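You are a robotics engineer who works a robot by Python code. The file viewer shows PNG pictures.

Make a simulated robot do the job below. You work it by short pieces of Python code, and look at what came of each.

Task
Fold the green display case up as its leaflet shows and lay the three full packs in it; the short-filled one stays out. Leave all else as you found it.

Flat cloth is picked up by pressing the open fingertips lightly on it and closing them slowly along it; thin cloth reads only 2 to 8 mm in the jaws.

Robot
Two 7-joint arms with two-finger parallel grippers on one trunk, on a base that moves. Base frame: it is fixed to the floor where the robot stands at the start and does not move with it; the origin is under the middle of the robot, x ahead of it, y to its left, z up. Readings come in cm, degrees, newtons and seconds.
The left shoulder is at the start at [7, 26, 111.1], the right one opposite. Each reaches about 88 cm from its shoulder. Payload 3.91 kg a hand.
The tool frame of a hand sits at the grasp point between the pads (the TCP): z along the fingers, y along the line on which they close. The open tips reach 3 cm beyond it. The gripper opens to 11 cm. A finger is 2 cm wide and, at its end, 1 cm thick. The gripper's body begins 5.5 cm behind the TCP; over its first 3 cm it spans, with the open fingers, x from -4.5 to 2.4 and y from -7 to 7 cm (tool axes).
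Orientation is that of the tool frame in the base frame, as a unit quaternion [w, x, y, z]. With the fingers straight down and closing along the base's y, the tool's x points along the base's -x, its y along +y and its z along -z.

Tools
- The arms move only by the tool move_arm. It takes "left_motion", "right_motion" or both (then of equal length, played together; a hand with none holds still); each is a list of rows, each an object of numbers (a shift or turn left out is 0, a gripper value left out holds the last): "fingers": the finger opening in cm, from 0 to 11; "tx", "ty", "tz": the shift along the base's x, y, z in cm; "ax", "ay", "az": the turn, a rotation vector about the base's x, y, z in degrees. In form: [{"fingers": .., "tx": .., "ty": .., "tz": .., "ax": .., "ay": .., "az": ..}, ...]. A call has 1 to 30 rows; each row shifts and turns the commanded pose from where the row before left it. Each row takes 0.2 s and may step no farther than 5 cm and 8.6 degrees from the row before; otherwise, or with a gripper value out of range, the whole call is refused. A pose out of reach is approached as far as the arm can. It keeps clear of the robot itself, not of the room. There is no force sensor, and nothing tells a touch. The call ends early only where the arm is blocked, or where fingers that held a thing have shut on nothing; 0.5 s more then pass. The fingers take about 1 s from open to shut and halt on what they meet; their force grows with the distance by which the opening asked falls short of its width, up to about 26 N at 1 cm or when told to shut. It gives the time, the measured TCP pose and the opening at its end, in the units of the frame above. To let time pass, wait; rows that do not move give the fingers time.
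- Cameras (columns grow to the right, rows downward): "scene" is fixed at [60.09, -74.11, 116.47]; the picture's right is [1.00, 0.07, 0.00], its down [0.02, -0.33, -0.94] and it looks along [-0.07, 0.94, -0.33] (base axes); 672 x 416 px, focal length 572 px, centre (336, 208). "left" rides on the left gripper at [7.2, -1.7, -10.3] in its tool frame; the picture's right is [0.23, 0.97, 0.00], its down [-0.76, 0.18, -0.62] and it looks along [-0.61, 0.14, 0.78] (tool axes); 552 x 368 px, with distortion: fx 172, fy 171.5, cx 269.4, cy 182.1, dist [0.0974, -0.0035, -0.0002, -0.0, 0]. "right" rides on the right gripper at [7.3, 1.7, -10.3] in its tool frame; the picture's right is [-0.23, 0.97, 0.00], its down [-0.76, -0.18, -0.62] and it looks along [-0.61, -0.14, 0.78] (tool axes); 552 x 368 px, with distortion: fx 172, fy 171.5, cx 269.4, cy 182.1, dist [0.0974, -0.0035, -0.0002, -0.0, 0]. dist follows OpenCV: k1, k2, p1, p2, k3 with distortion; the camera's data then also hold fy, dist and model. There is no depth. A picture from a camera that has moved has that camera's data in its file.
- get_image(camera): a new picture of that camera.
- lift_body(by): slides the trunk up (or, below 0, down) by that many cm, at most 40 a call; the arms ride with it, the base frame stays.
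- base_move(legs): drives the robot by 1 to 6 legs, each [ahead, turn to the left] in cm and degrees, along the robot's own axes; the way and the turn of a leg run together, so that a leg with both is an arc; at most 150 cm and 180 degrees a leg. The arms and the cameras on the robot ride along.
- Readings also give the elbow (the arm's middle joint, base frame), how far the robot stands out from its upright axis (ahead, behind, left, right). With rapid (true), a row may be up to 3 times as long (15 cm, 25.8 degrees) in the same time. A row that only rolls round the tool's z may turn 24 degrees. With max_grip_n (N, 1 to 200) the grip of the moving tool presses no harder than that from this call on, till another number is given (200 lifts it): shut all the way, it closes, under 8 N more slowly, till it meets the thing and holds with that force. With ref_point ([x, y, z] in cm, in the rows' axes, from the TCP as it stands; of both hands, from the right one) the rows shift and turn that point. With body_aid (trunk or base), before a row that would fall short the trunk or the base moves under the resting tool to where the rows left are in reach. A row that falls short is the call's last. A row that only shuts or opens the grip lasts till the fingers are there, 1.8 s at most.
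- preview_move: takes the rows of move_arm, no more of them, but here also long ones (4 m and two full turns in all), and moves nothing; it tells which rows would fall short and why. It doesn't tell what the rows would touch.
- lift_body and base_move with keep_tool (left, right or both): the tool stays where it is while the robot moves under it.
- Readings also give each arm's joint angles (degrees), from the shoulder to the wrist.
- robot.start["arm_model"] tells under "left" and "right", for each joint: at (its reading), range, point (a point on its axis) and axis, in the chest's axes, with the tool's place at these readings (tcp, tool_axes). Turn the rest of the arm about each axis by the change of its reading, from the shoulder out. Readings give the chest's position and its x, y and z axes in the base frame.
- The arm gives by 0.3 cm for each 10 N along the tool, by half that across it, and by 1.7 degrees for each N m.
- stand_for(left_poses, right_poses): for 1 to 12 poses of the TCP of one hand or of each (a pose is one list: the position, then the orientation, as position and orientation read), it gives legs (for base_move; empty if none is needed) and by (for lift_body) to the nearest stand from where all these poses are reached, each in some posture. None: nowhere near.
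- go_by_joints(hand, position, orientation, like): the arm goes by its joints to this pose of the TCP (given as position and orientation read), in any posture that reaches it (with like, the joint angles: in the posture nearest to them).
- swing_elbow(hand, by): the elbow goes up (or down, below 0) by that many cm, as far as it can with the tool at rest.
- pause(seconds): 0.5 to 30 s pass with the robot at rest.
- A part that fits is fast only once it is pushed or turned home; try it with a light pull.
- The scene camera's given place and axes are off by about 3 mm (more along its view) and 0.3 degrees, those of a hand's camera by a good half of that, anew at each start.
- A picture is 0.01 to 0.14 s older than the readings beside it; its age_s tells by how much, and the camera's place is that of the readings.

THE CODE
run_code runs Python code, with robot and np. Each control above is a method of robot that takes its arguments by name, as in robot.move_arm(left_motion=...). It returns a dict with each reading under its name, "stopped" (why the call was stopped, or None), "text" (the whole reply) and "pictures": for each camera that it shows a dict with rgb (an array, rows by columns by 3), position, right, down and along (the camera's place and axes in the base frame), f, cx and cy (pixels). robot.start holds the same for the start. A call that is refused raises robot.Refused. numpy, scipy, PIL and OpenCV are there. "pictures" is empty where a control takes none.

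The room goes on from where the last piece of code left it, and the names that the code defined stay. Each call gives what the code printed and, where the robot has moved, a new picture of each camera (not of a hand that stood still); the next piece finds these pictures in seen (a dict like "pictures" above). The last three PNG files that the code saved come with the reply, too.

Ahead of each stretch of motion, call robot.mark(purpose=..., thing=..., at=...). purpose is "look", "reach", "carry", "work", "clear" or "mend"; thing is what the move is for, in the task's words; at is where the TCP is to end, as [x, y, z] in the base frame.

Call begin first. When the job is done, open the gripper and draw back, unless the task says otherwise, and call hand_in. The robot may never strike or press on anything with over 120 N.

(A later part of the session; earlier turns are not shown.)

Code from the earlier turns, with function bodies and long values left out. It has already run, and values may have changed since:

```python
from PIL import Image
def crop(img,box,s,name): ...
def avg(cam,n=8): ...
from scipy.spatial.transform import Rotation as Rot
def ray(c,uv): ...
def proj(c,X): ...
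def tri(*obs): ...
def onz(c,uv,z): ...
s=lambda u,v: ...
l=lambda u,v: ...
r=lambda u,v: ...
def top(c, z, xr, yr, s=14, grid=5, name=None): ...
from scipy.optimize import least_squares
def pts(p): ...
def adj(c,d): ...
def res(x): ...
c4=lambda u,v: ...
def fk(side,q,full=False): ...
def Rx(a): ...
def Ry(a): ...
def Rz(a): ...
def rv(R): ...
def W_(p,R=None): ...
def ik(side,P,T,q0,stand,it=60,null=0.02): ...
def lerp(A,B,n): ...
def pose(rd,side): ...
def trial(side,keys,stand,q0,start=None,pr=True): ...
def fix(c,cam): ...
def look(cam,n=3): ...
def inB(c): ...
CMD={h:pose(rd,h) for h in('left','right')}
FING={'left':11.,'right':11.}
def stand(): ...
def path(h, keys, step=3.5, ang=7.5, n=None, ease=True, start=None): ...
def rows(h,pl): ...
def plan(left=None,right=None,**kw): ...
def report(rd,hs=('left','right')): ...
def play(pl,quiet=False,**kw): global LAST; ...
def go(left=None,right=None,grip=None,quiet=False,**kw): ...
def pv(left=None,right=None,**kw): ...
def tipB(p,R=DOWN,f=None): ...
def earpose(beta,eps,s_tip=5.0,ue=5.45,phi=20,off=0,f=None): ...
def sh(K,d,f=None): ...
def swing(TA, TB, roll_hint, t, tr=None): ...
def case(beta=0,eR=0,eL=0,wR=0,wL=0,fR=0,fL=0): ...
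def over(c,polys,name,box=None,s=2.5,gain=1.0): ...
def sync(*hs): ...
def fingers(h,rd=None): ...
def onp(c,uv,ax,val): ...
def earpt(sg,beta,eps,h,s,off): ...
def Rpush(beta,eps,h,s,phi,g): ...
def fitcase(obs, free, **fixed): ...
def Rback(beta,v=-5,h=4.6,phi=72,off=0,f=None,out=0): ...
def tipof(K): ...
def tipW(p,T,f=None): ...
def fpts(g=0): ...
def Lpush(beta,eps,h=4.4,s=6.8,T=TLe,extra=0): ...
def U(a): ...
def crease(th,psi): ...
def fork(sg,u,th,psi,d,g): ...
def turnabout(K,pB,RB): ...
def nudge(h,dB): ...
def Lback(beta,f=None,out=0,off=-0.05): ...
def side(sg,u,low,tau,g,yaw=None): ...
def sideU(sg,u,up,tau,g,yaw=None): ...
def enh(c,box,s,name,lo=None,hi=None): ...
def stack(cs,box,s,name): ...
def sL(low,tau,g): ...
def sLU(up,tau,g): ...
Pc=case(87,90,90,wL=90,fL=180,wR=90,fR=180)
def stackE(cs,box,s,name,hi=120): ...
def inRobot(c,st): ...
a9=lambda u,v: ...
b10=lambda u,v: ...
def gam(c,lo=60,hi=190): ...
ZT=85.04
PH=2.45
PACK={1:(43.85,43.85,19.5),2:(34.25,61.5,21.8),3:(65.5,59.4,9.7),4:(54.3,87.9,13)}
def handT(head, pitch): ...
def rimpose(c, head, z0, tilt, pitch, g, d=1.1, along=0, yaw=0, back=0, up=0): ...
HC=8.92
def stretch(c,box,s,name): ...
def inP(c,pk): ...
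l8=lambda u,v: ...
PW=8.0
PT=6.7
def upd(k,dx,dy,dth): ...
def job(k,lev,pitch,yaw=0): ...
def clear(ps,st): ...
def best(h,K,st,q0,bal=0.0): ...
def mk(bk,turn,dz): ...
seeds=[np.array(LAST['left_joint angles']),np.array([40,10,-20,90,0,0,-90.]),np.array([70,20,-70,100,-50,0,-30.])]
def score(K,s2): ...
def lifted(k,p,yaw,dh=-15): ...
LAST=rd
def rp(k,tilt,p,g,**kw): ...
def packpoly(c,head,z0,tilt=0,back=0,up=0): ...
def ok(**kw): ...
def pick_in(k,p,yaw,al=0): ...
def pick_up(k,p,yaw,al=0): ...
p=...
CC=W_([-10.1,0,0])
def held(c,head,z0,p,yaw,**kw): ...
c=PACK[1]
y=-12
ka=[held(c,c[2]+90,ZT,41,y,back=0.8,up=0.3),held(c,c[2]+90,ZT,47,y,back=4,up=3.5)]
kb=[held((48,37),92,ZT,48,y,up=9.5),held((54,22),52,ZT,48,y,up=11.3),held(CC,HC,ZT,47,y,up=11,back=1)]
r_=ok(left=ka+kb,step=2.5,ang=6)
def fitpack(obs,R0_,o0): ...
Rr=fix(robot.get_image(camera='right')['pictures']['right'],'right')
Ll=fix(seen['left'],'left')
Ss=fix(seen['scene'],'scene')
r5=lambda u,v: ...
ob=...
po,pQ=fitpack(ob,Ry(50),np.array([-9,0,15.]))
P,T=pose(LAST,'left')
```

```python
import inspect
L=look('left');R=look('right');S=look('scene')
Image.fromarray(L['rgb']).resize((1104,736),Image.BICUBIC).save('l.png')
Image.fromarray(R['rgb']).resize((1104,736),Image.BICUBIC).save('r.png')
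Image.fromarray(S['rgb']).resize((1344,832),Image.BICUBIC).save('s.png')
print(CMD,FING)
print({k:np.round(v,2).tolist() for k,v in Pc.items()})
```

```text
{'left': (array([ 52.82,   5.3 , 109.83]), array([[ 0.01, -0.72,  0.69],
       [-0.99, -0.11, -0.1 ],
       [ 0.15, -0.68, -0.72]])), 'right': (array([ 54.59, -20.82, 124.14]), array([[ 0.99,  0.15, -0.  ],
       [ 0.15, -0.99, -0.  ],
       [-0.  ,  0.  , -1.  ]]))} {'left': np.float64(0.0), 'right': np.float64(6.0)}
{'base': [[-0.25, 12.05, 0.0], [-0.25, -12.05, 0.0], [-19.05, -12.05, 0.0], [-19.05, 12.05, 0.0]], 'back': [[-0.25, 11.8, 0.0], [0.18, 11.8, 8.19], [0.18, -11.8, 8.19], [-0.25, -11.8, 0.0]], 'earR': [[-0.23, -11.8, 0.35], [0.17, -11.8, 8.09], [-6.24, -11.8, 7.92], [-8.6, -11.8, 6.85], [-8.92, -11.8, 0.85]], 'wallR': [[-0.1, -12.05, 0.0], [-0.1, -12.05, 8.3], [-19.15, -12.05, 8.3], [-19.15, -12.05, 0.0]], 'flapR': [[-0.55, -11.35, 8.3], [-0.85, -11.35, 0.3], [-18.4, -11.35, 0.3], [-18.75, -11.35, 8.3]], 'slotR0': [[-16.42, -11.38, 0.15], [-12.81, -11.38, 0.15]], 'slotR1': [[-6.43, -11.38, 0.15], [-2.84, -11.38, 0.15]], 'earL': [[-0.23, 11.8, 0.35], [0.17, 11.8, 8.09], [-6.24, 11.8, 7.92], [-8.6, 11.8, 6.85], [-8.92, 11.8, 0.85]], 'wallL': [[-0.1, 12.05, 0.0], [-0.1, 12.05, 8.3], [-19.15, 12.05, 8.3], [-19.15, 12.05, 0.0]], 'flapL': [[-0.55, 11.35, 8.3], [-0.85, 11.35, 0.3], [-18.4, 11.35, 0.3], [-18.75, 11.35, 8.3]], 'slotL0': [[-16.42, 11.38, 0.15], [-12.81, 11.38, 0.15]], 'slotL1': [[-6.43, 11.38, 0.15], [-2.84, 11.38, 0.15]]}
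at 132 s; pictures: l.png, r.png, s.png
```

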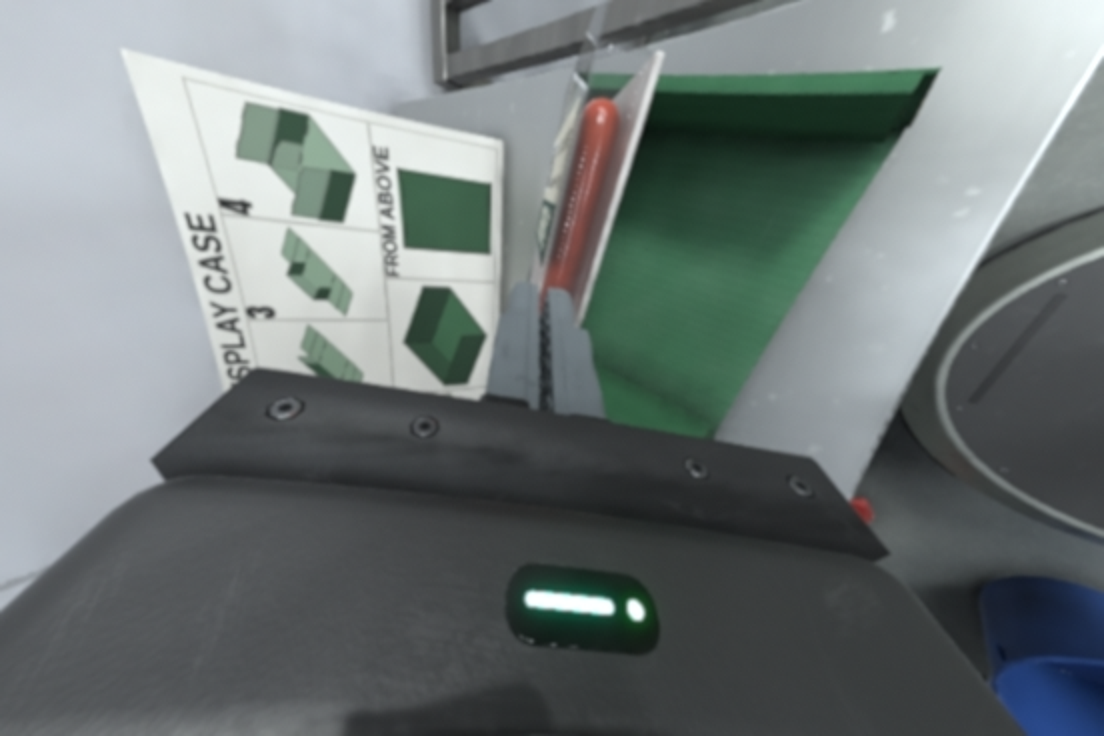

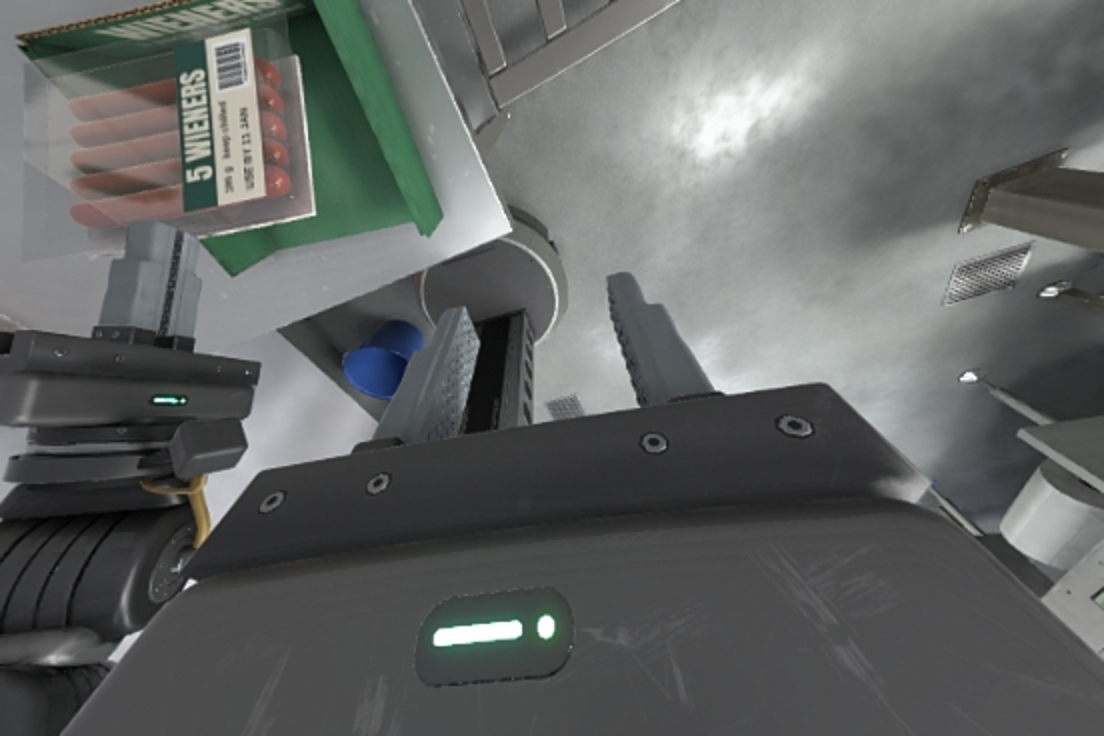

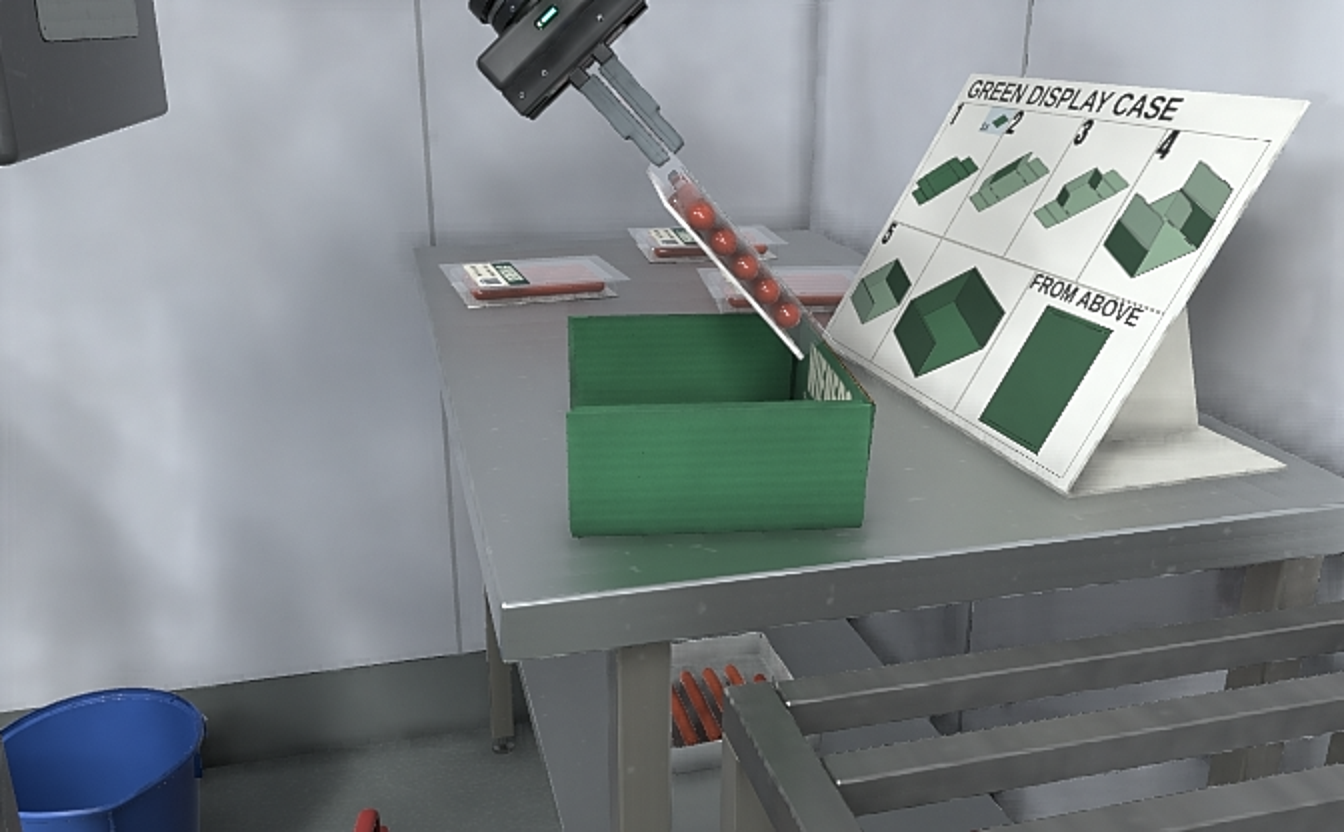

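```python
crop(gam(R,40,200)['rgb'],(0,0,240,150),5,'r.png')
crop(gam(L,40,220)['rgb'],(240,0,400,180),6,'l.png')
crop(S['rgb'],(300,60,450,210),7,'s.png')
print(inB(R)['position'],inB(L)['position'],inB(S)['position'])
```

```text
[ -8.62 -27.21  49.1 ] [-20.33  -4.46  34.38] [-18.73 -79.12  31.29]
at 132 s; pictures: r.png, l.png, s.png
```

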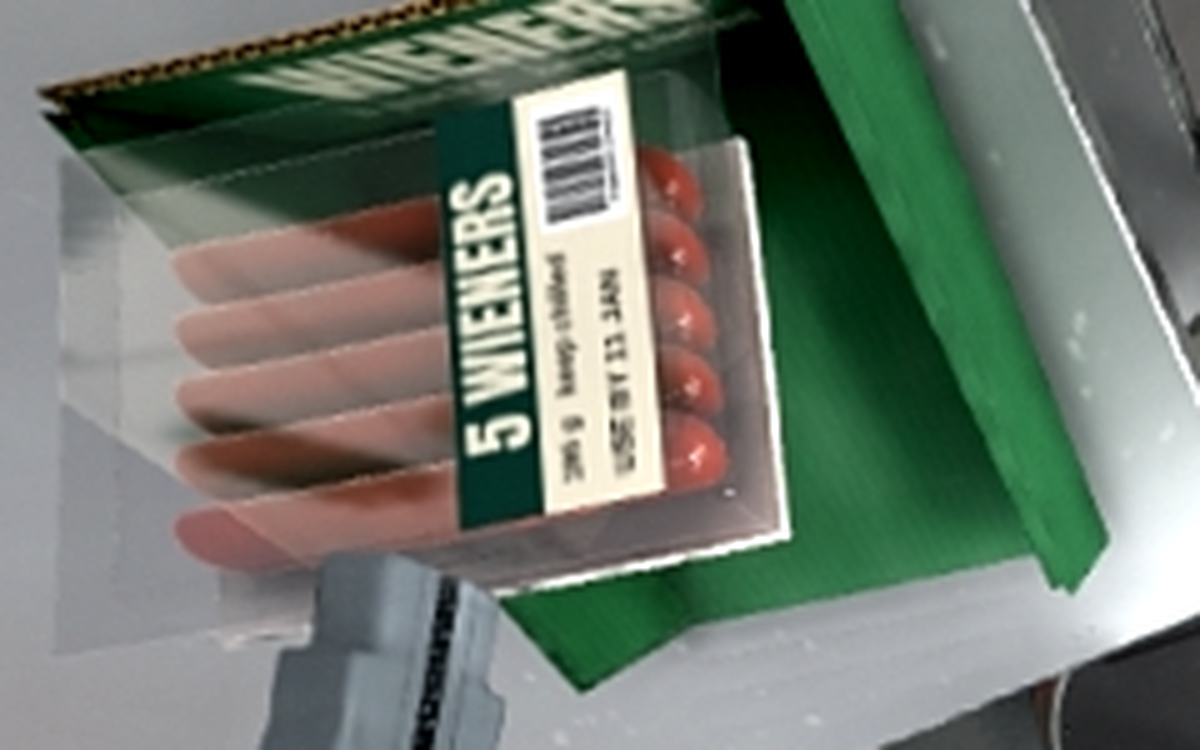

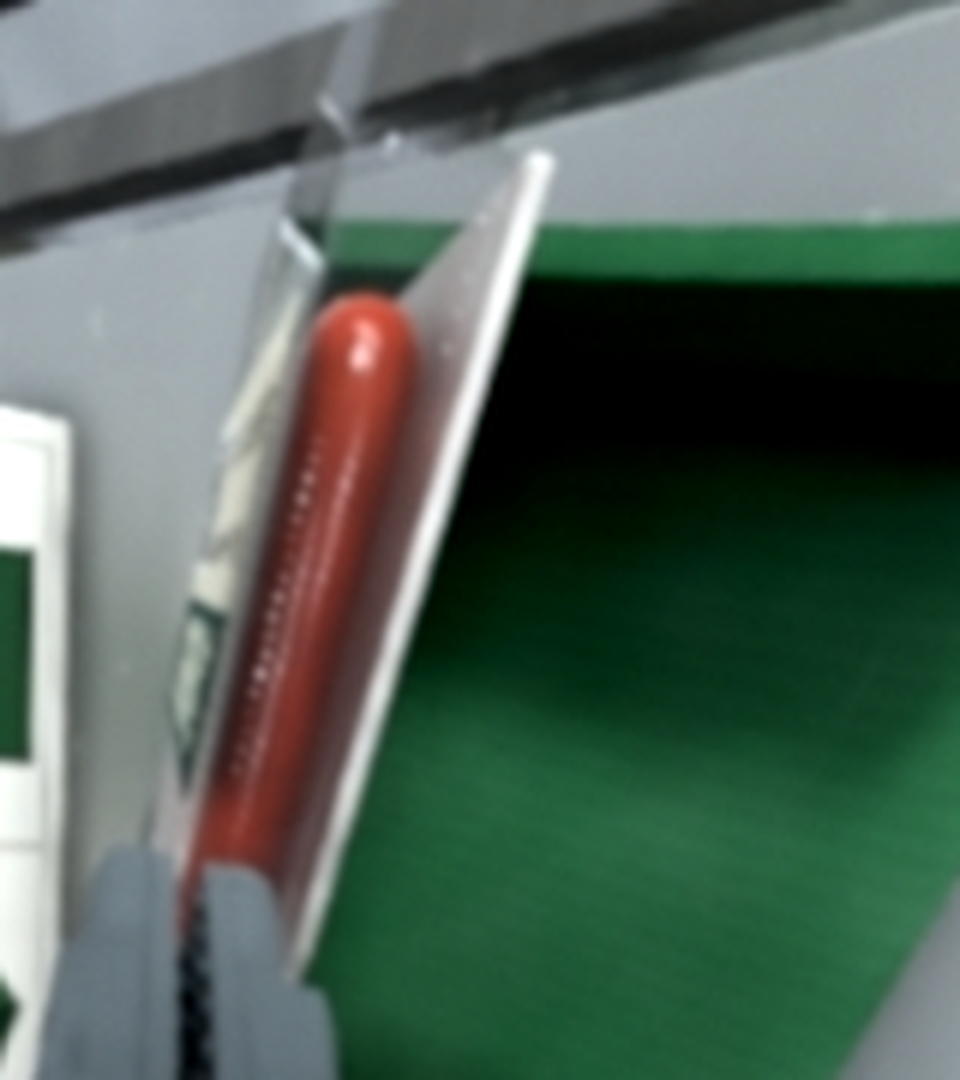

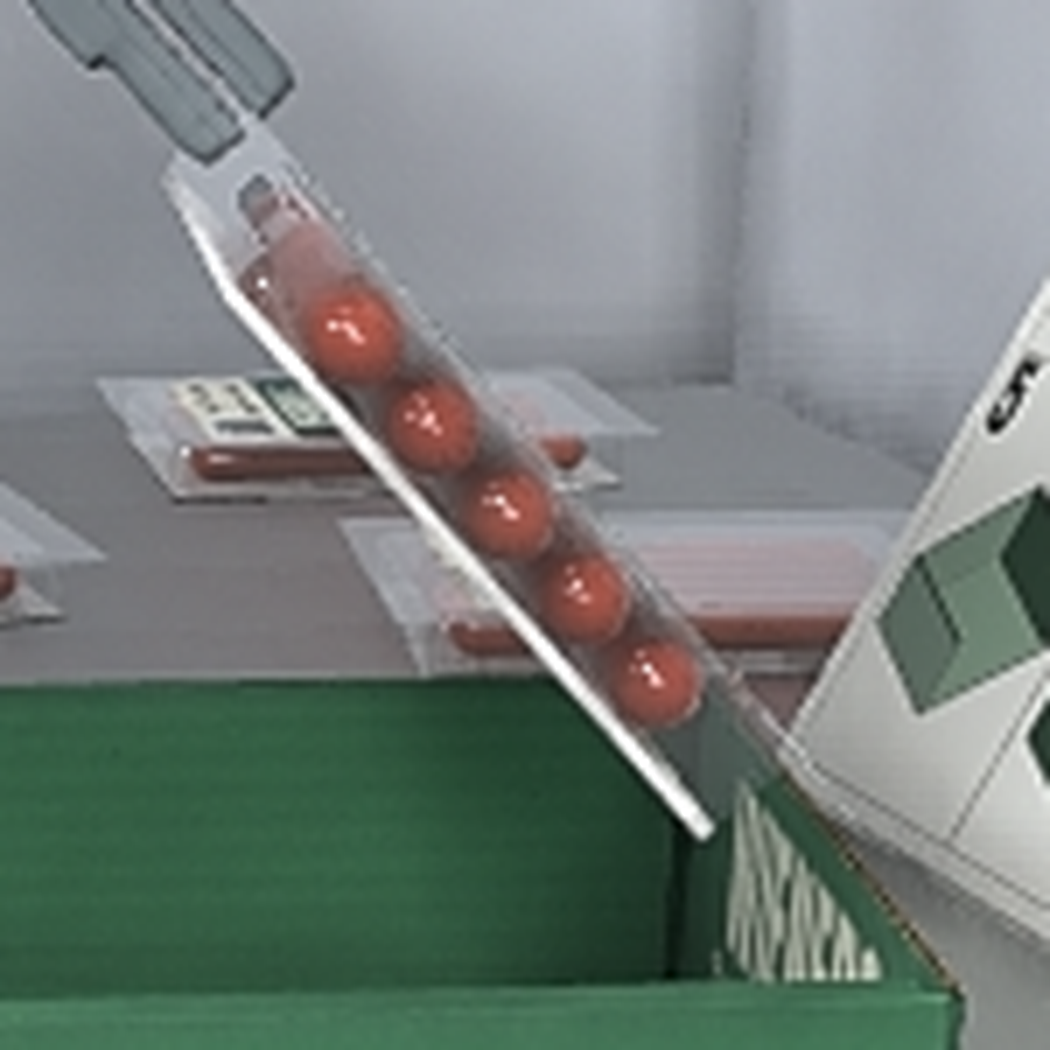

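```python
def fitfree(obs,R0_,o0,dims0=(6.7,9,8,10.28,2.45),w=1.0):
    # points: (kind, sx, sy): b = tray bottom corner, r = rim corner
    def pt(k,sx,sy,d):return np.array([sx*d[0],sy*d[1],0]) if k=='b' else np.array([sx*d[2],sy*d[3],d[4]])
    def f(x):
        Q=Rot.from_rotvec(x[3:6]).as_matrix()@R0_;d=np.array(dims0)+x[6:]
        return np.concatenate([proj(inB(c),o0+x[:3]+Q@pt(*P,d))-uv for c,P,uv in obs]+[w*x[6:]])
    so=least_squares(f,np.zeros(11));Q=Rot.from_rotvec(so.x[3:6]).as_matrix()@R0_;o=o0+so.x[:3];d=np.array(dims0)+so.x[6:]
    print('res',so.fun.round(1),'dims',d)
    print('x axis',Q[:,0],'y axis',Q[:,1],'tilt',np.degrees(np.arcsin(-Q[2,0])))
    for k in 'br':
        for sx in(1,-1):print(k,sx,[o+Q@pt(k,sx,sy,d) for sy in(1,0,-1)])
    return o,Q,d
obs=[(R,('b',1,-1),(150,28)),(S,('b',1,-1),(400.7,180)),(R,('b',-1,-1),(158.4,108)),(S,('b',-1,-1),(332.6,102.4)),(L,('b',-1,-1),(332.5,26.3)),
(R,('r',1,-1),(143,6)),(S,('r',1,-1),(416,170)),(R,('r',1,1),(12,31.4)),(R,('r',-1,1),(10.6,131)),(R,('b',-1,1),(44.4,127.4)),(S,('b',-1,1),(323.3,86.1))]
o,Q,d=fitfree(obs,Ry(48),np.array([-8.5,0,16]))
over(R,Pc,'r.png',(0,0,280,160),4.5)
over(L,Pc,'l.png',(260,0,500,240),4)
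```

```text
res [ 0.1  1.1 -0.1 -2.7 -0.1  0.9 -1.1 -0.1  0.6  0.1 -0.6 -0.5  3.   2.5 -0.2  1.8  1.  -3.1 -0.9  1.3  1.  -0.6 -0.1  0.1 -0.6 -0.1 -0.3] dims [ 6.57  9.14  7.38 10.16  2.16]
x axis [ 0.68 -0.02 -0.74] y axis [ 0.02  1.   -0.01] tilt 47.372984812156034
b 1 [array([-3.65,  8.95, 10.74]), array([-3.85, -0.18, 10.85]), array([-4.05, -9.31, 10.95])]
b -1 [array([-12.55,   9.26,  20.42]), array([-12.75,   0.13,  20.52]), array([-12.95,  -9.01,  20.63])]
r 1 [array([-1.49,  9.95, 11.6 ]), array([-1.71, -0.22, 11.72]), array([ -1.94, -10.38,  11.84])]
r -1 [array([-11.48,  10.29,  22.46]), array([-11.7 ,   0.13,  22.58]), array([-11.93, -10.03,  22.7 ])]
at 132 s; pictures: r.png, l.png
```

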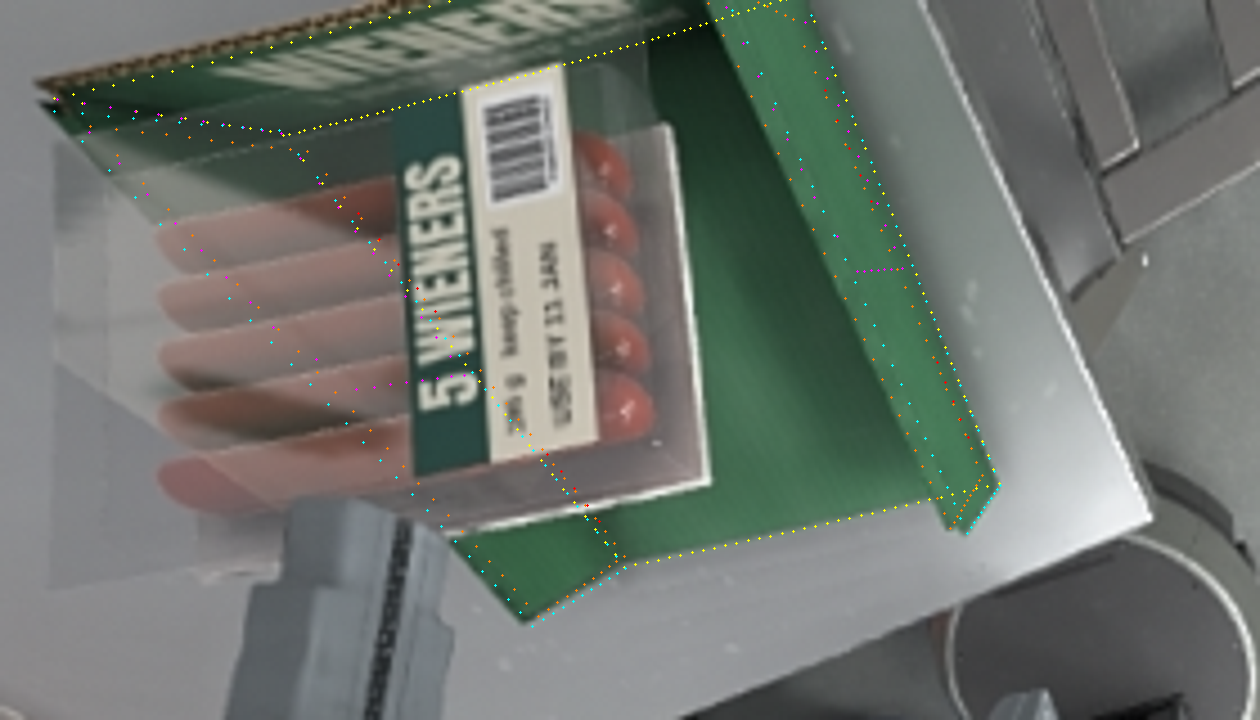

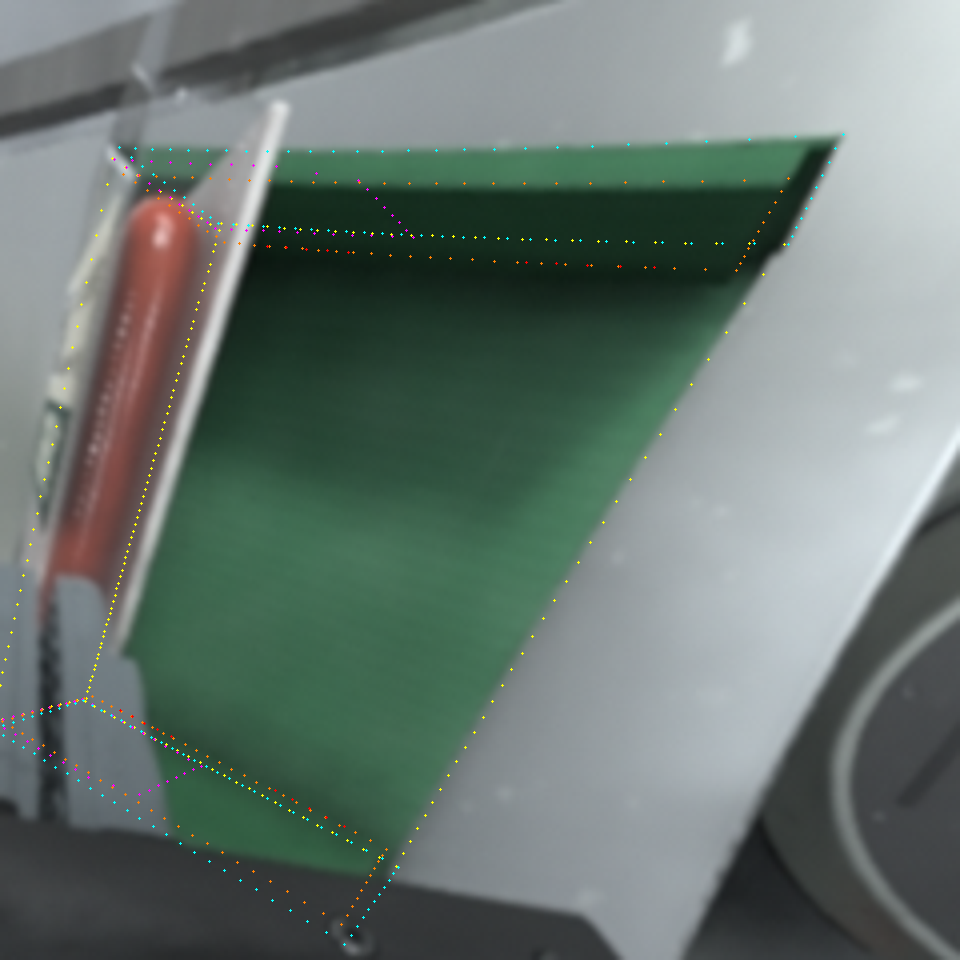

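```python
s0=stand();print(s0)
for z in (127.1,131,135,139):
    s2=(s0[0],s0[1],s0[2],z)
    print('z',z)
    for nm,fn in (('lay0',lambda p,y:rimpose(CC,HC,ZT+.3,0,p,2.4,yaw=y,back=2.5)),('lay0 tilt',lambda p,y:held(CC,HC,ZT+.3,p,y,back=.6)),('lay2',lambda p,y:rimpose(CC,HC,ZT+5.2,0,p,2.4,yaw=y,back=2.5)),('lay2 tilt',lambda p,y:held(CC,HC,ZT+5.2,p,y,back=.6)),('p2',lambda p,y:rp(2,0,p,2.5,back=2.5,yaw=y)),('p2 up',lambda p,y:rp(2,p,p,.3,yaw=y)),('p3',lambda p,y:rp(3,0,p,2.5,yaw=y))):
        print('  ',nm.ljust(10),[[score(fn(p,y),s2) for p in (30,34,38,42)] for y in (0,-11,-24)])
```

```text
(4.18, -0.5, np.float64(13.875043058349268), 127.19)
z 127.1
   lay0       [[-29, -24, -19, -14], [-19, -14, -9, -4], [15, 12, 12, 13]]
   lay0 tilt  [[-21, -14, -8, -1], [-10, -4, 1, 7], [13, 14, 14, 15]]
   lay2       [[-31, -26, -21, -16], [-22, -17, -11, -6], [20, -6, -1, 12]]
   lay2 tilt  [[-20, -13, -6, 0], [-11, -3, 1, 7], [0, 14, 15, 15]]
   p2         [[-17, -10, -3, 1], [-20, -13, -7, -1], [-27, -21, -16, -11]]
   p2 up      [[-22, -17, -11, -6], [-25, -19, -14, -9], [-30, -25, -20, -15]]
   p3         [[-8, -6, -24, -3], [14, 14, 14, -7], [14, 14, 14, 14]]
z 131
   lay0       [[-25, -21, -16, -12], [-15, -10, -5, -1], [6, 1, -1, 9]]
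   lay0 tilt  [[-19, -13, -7, -1], [-8, -2, 3, 9], [3, 9, 14, 14]]
   lay2       [[-30, -25, -20, -15], [-20, -15, -10, -4], [15, 15, 13, 14]]
   lay2 tilt  [[-21, -14, -8, -1], [-11, -4, 1, 7], [14, 14, 14, 16]]
   p2         [[-14, -7, 0, 1], [-17, -10, -4, 0], [-24, -19, -13, -8]]
   p2 up      [[-19, -13, -7, -2], [-21, -16, -10, -5], [-27, -22, -17, -12]]
   p3         [[-14, -12, -10, -9], [-1, 12, 14, 14], [14, 19, 15, 14]]
z 135
   lay0       [[-19, -15, -11, -7], [15, 15, 0, 14], [-4, -6, -1, 5]]
   lay0 tilt  [[-16, -11, -5, 0], [-5, 0, 8, 13], [-4, 6, 13, 14]]
   lay2       [[-26, -22, -17, -12], [-16, -11, -6, -2], [8, 4, 0, 11]]
   lay2 tilt  [[-20, -14, -7, -1], [-9, -3, 2, 8], [6, 10, 14, 14]]
   p2         [[-11, -4, 0, 2], [-13, -7, -1, 1], [-20, -14, -9, -4]]
   p2 up      [[-14, -8, -3, 0], [-17, -12, -6, -1], [-23, -19, -13, -8]]
   p3         [[-21, -19, -17, -15], [-9, -6, -4, -2], [15, 15, 14, 18]]
z 139
   lay0       [[13, 13, -4, 0], [9, 11, 13, 13], [-12, -13, 0, 4]]
   lay0 tilt  [[-10, -6, -1, 1], [13, 13, 13, 14], [-9, 2, 13, 14]]
   lay2       [[-21, -17, -13, -8], [15, -6, -2, 7], [-2, -4, -5, 7]]
   lay2 tilt  [[-17, -11, -6, 0], [-6, 0, 7, 12], [-2, 7, 13, 14]]
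   p2         [[-7, 0, 0, 3], [-8, -2, 0, 2], [-14, -9, -4, 0]]
   p2 up      [[-10, -4, 0, 1], [-13, -7, -2, 0], [-19, -14, -9, -4]]
   p3         [[-29, -26, -24, -22], [-17, -14, -12, -10], [-4, -2, 13, 14]]
at 132 s; pictures: none, as the robot has not moved
```

```python
print(seeds[0],LAST['left_joint angles'])
print([j['range'] for j in robot.start['arm_model']['left']['joints']] if 'joints' in robot.start['arm_model']['left'] else robot.start['arm_model']['left'].keys())
def laykeys(z0,p,y,back=0.6,d=0.9,al=0,p0=None):
    p0=p0 or p
    ks=[held(CC,HC,z0,p0,y,up=3,back=back,along=al),held(CC,HC,z0,p0,y,back=back,along=al)]
    for t in np.linspace(p0,10,6)[1:]:
        pp=p+(p0-p)*(t-10)/(p0-10)
        K=rimpose(CC,HC,z0,t,pp,0.25+0.8*np.tan(np.radians(pp-t)),d=1.2,yaw=y,back=back,along=al);ks.append((K[0],K[1],0))
    ks+=[rimpose(CC,HC,z0,0,p,2.4,d=1.2,yaw=y,back=back,along=al),rimpose(CC,HC,z0,0,p,2.6,d=1.2,yaw=y,back=back+2.2,along=al)]
    return ks
for p in (38,40,42,44,46):print(p,ok(left=laykeys(ZT+.3,p,-10.7),step=1.5))
```

```text
[ 133.5   -9.4 -138.7  115.9  -69.1   36.5   10.7] [123.3, -11.1, -118.3, 118.4, -56.6, -28.9, -61.3]
dict_keys(['at', 'range', 'point', 'axis', 'slides', 'tcp', 'tool_axes'])
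38 row 13, 14, 18, 19 (row 13: joint 2, 5 at its end (1 is at the shoulder); short by 1.4 cm and 0.0 degrees; another posture of the arm reaches the last pose; with body_aid
40 row 15, 18, 19 (row 15: joint 2, 5 at its end (1 is at the shoulder); short by 1.5 cm and 1.0 degrees; another posture of the arm reaches the last pose; with body_aid the
42 row 18, 19 (row 18: joint 2, 5 at its end (1 is at the shoulder); short by 0.8 cm and 0.0 degrees; another posture of the arm reaches the last pose; with body_aid the rob
44 row 19 (row 19: joint 2, 5 at its end (1 is at the shoulder); short by 0.4 cm and 0.0 degrees; another posture of the arm reaches the last pose; with body_aid the robot l
46 ok
at 132 s; pictures: scene
```

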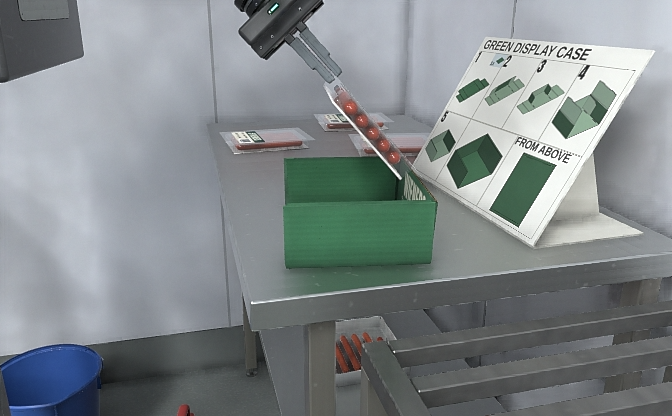

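```python
import time
def track(ks,st,q):
    sc=[]
    for K in ks:
        a=best('left',K,st,q);q=a[0];sc.append(int(round(min(a[2],a[3]*3) if a[1]<0.05 else -a[1]*5-1)))
    return min(sc),q
qn=np.array(LAST['left_joint angles'])
def layK(lv,p,y):
    z0=ZT+.3+PH*lv;return [held(CC,HC,ZT,47,y,up=11,back=1),held(CC,HC,z0,p,y,back=.6),rimpose(CC,HC,z0,0,p,2.4,yaw=y,back=2.8)]
def pickK(k,p,y):return [rp(k,0,p,2.5,back=2.5,up=5,yaw=y),rp(k,0,p,2.5,yaw=y),rp(k,p,p,.3,yaw=y),rp(k,47,47,.3,yaw=y,back=4,up=3.5)]
t0=time.time()
for dx in (0,-6,-12):
  for z in (120,127.2,134,141):
    st=(s0[0]+dx*np.cos(np.radians(s0[2])),s0[1]+dx*np.sin(np.radians(s0[2])),s0[2],z)
    r=[[track(layK(0,36,-11),st,qn)[0]],[(track(pickK(2,38,y),st,seeds[0])[0],track(layK(1,36,y),st,qn)[0]) for y in (0,-11)],[(track(pickK(3,38,y),st,seeds[0])[0],track(layK(2,36,y),st,qn)[0]) for y in (-11,-24)]]
    print(dx,z,r,round(time.time()-t0))
```

```text
0 120 [[-16], [(-20, -25), (-20, -16)], [(-3, -15), (7, -6)]] 1
0 127.2 [[-13], [(-12, -25), (-15, -15)], [(14, -16), (11, 15)]] 2
0 134 [[-6], [(-5, -20), (-8, -9)], [(-4, -11), (14, 6)]] 4
0 141 [[8], [(0, -8), (0, 14)], [(-17, 14), (-5, -5)]] 5
-6 120 [[0], [(-15, -11), (-12, 0)], [(-5, 0), (13, 15)]] 6
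-6 127.2 [[4], [(-7, -10), (-6, 1)], [(-13, 0), (14, 15)]] 8
-6 134 [[15], [(0, -5), (0, 15)], [(-24, 15), (-11, 11)]] 9
-6 141 [[12], [(0, 9), (1, 12)], [(-38, 14), (-26, 6)]] 10
-12 120 [[15], [(-12, 0), (-5, 14)], [(-40, 13), (-11, 17)]] 12
-12 127.2 [[15], [(-6, 3), (0, 15)], [(-46, 15), (-21, 15)]] 14
-12 134 [[15], [(0, 13), (0, 15)], [(-46, 15), (-33, 15)]] 15
-12 141 [[15], [(-18, 14), (4, 15)], [(-59, 15), (-48, 14)]] 17
at 132 s; pictures: none, as the robot has not moved
```

```python
for dx in (0,-2,-4):
  for z in (132,134,136,138):
    st=(s0[0]+dx*np.cos(np.radians(s0[2])),s0[1]+dx*np.sin(np.radians(s0[2])),s0[2],z)
    r=[[track(layK(0,p,-11),st,qn)[0] for p in (36,40)],[(track(pickK(2,p,-11),st,seeds[0])[0],track(layK(1,p,-11),st,qn)[0]) for p in (38,41)],[(track(pickK(3,38,y),st,seeds[0])[0],track(layK(2,38,y),st,qn)[0]) for y in (-18,-24)]]
    print(dx,z,r)
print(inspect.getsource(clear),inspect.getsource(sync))
```

```text
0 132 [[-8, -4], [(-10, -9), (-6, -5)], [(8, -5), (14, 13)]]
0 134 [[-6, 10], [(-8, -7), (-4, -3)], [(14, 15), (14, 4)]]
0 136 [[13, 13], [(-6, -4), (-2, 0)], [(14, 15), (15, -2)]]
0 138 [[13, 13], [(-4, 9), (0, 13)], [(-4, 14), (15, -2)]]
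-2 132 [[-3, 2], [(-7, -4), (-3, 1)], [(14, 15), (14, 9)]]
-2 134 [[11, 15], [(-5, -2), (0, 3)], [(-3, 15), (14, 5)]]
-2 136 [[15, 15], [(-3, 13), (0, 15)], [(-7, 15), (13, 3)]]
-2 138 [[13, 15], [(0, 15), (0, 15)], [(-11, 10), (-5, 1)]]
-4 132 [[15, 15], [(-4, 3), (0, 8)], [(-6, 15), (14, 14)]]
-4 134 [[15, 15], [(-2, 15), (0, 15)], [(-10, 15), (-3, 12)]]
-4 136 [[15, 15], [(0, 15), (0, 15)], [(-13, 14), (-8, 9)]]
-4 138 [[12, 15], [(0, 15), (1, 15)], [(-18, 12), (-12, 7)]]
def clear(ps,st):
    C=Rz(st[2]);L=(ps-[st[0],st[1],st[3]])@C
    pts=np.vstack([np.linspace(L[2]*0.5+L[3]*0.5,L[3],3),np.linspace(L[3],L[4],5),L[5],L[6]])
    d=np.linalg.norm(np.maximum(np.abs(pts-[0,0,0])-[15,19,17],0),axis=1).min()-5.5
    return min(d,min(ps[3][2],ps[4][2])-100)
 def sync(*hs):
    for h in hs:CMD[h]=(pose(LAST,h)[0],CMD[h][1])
at 132 s; pictures: none, as the robot has not moved
```

```python
K=rimpose(CC,HC,ZT+.3,0,35,2.4,d=1.2,yaw=-10.7,back=.6)
robot.mark(purpose='carry',thing='first full pack',at=[float(x) for x in K[0]])
LAST=robot.lift_body(by=13.5,keep_tool='both');report(LAST);print(LAST['text'][:300])
sync('left','right')
for p in (32,34,36,38,40):print(p,ok(left=laykeys(ZT+.3,p,-10.7,p0=40),step=1.5))
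```

```text
t 134.2 stopped: None chest z 140.35
  left tcp [ 53.03   5.3  109.63] tipB [-11.54  -0.28  22.29] errB [ 0.2  -0.03 -0.2 ] rot [ 0.02 -0.03 -0.05] gap 0.27 q [ 106.  -17. -131.  111.  -52.  -44.  -64.] elb [ 42.  22. 148.]
  right tcp [ 54.62 -20.74 123.88] tipB [-16.01 -25.64  35.69] errB [ 0.04  0.07 -0.26] rot [0. 0. 0.] gap 5.9 q [ 132.   42. -131.  124.  -66.   19.  -10.] elb [ 45. -42. 158.]
t: 134.2
left_position: [53.03, 5.3, 109.63]
left_orientation: [-0.214, 0.678, -0.631, 0.311]
left_finger_gap: 0.27
left_joint angles: [105.6, -17.0, -130.6, 110.9, -52.4, -43.7, -63.8]
left_elbow: [41.56, 21.99, 148.06]
right_position: [54.62, -20.74, 123.88]
right_orientation: [0.002, 0.997, 0.077
32 ok
34 ok
36 ok
38 ok
40 ok
at 134 s; pictures: scene
```

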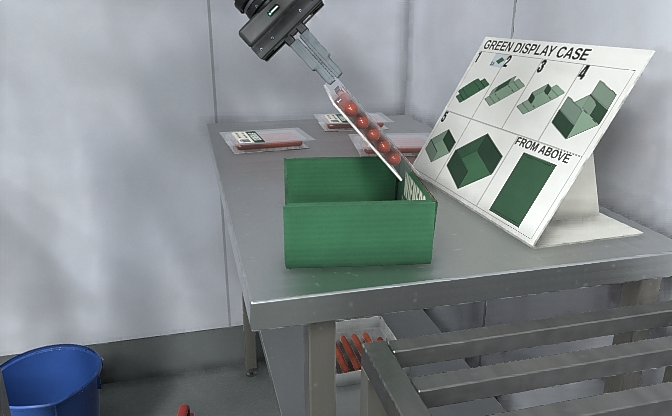

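```python
ks=laykeys(ZT+.3,34,-10.7,p0=40)
go(left=[held(CC,HC,ZT+.3,44,-10.7,up=6,back=.8),ks[1]],step=2.0,ang=4)
S=look('scene');L=look('left');R=look('right')
crop(S['rgb'],(200,60,460,290),4,'s.png');crop(gam(R,30,200)['rgb'],(0,0,260,160),4.5,'r.png');crop(gam(L,20,220)['rgb'],(200,0,460,220),4,'l.png')
```

```text
t 136.5 stopped: None chest z 140.7
  left tcp [51.58  4.96 98.21] tipB [-12.77  -0.33  11.12] errB [-0.06 -0.1   0.31] rot [-0.33  0.11  0.13] gap 0.27 q [  76.  -10. -126.   98.  -53.  -68.  -86.] elb [ 41.  26. 130.]
at 136 s; pictures: scene, left, s.png, r.png, l.png
```

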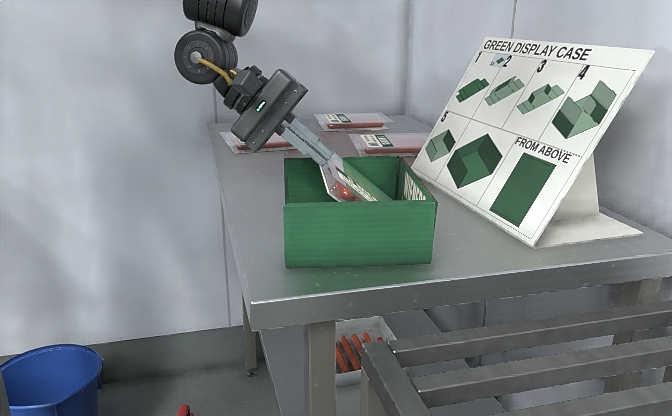

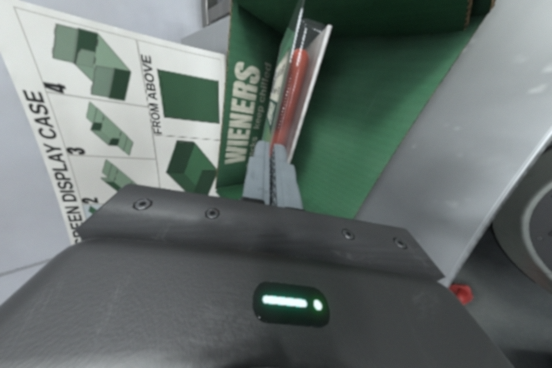

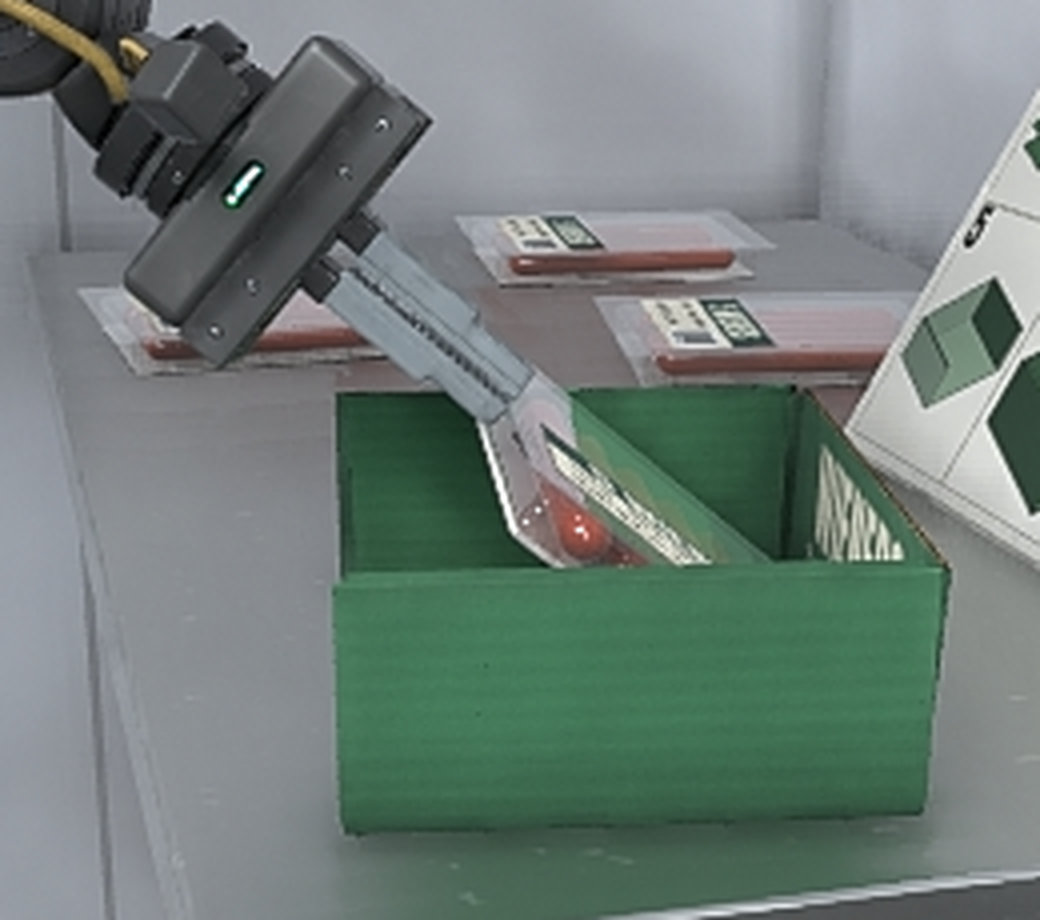

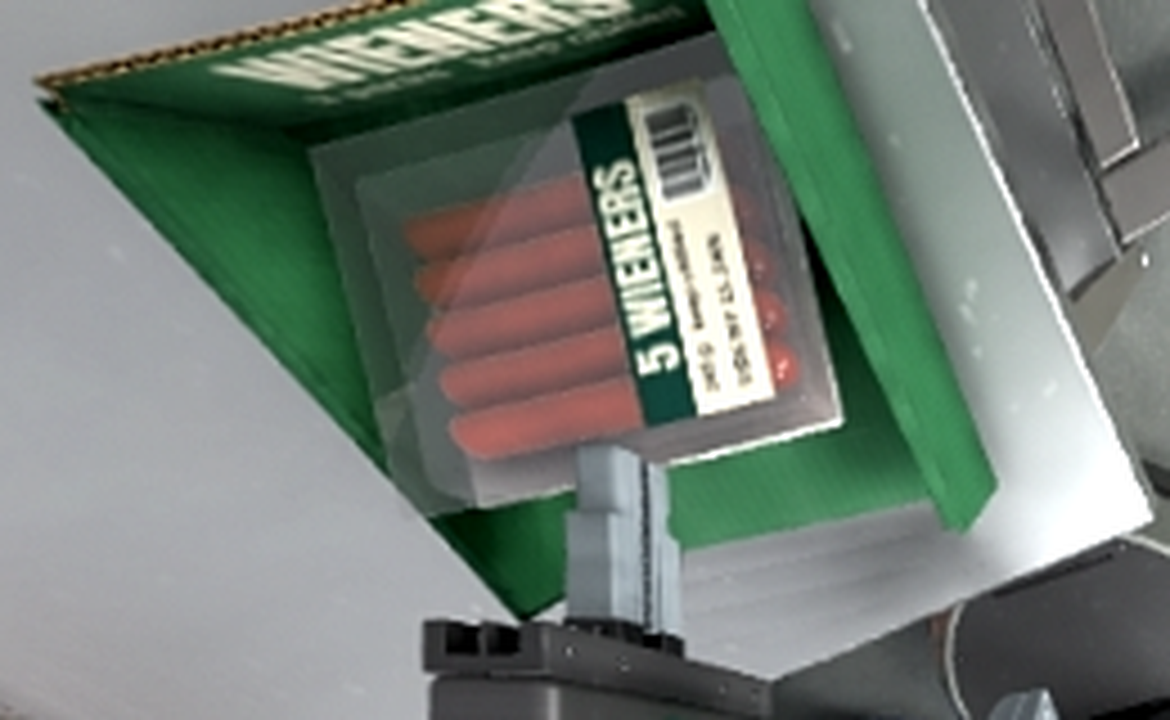

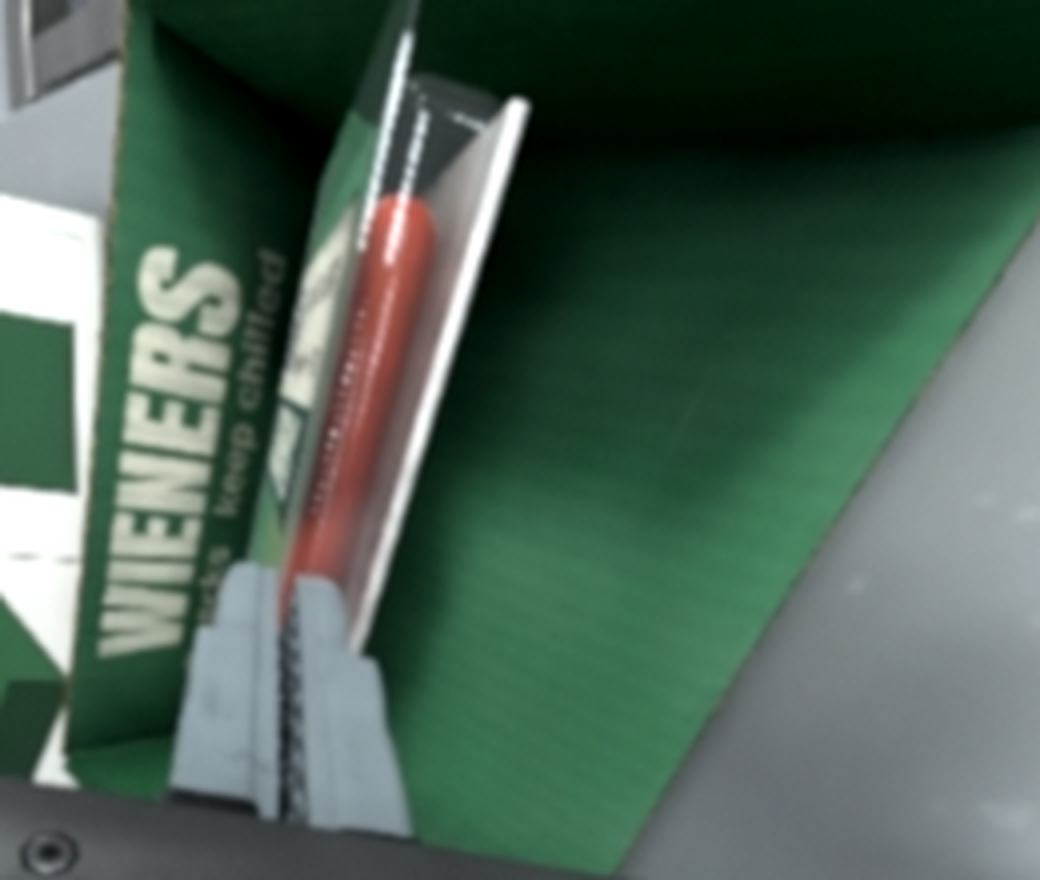

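```python
def arc(z0,p0,p,y,back=0.6,al=0):
    ks=[]
    for t in np.linspace(p0,0,8)[1:]:
        pp=p+(p0-p)*max(t-15,0)/(p0-15)
        K=rimpose(CC,HC,z0,t,pp,0.25+0.8*np.tan(np.radians(pp-t)),d=1.2,yaw=y,back=back,along=al);ks.append((K[0],K[1],0))
    return ks
ks=arc(ZT+.3,40,33,-10.7,back=0.55)
print(ok(left=ks,step=1.0))
go(left=ks,step=1.0,ang=3)
L0=look('left',1)
go(left=[(CMD['left'][0],CMD['left'][1],1.7)],n=2)
S=look('scene');L=look('left');R=look('right')
crop(gam(L0,20,220)['rgb'],(160,0,460,220),3.5,'l0.png');crop(gam(R,30,200)['rgb'],(0,0,260,160),4.5,'r.png');crop(gam(L,20,220)['rgb'],(160,0,460,220),3.5,'l.png')
```

```text
ok
t 139.4 stopped: None chest z 140.74
  left tcp [46.7   4.27 89.32] tipB [-17.46  -0.24   2.55] errB [-0.03 -0.03  0.24] rot [ 0.09 -0.59  0.08] gap 0.62 q [  64.  -16. -143.   88.  -38.  -81.  -89.] elb [ 38.  22. 123.]
t 140.2 stopped: None chest z 140.75
  left tcp [46.73  4.18 89.2 ] tipB [-17.47  -0.35   2.4 ] errB [-0.01 -0.12  0.12] rot [-0.17  0.04  0.04] gap 1.72 q [  65.  -17. -144.   88.  -38.  -80.  -89.] elb [ 38.  22. 123.]
at 140 s; pictures: scene, left, l0.png, r.png, l.png
```

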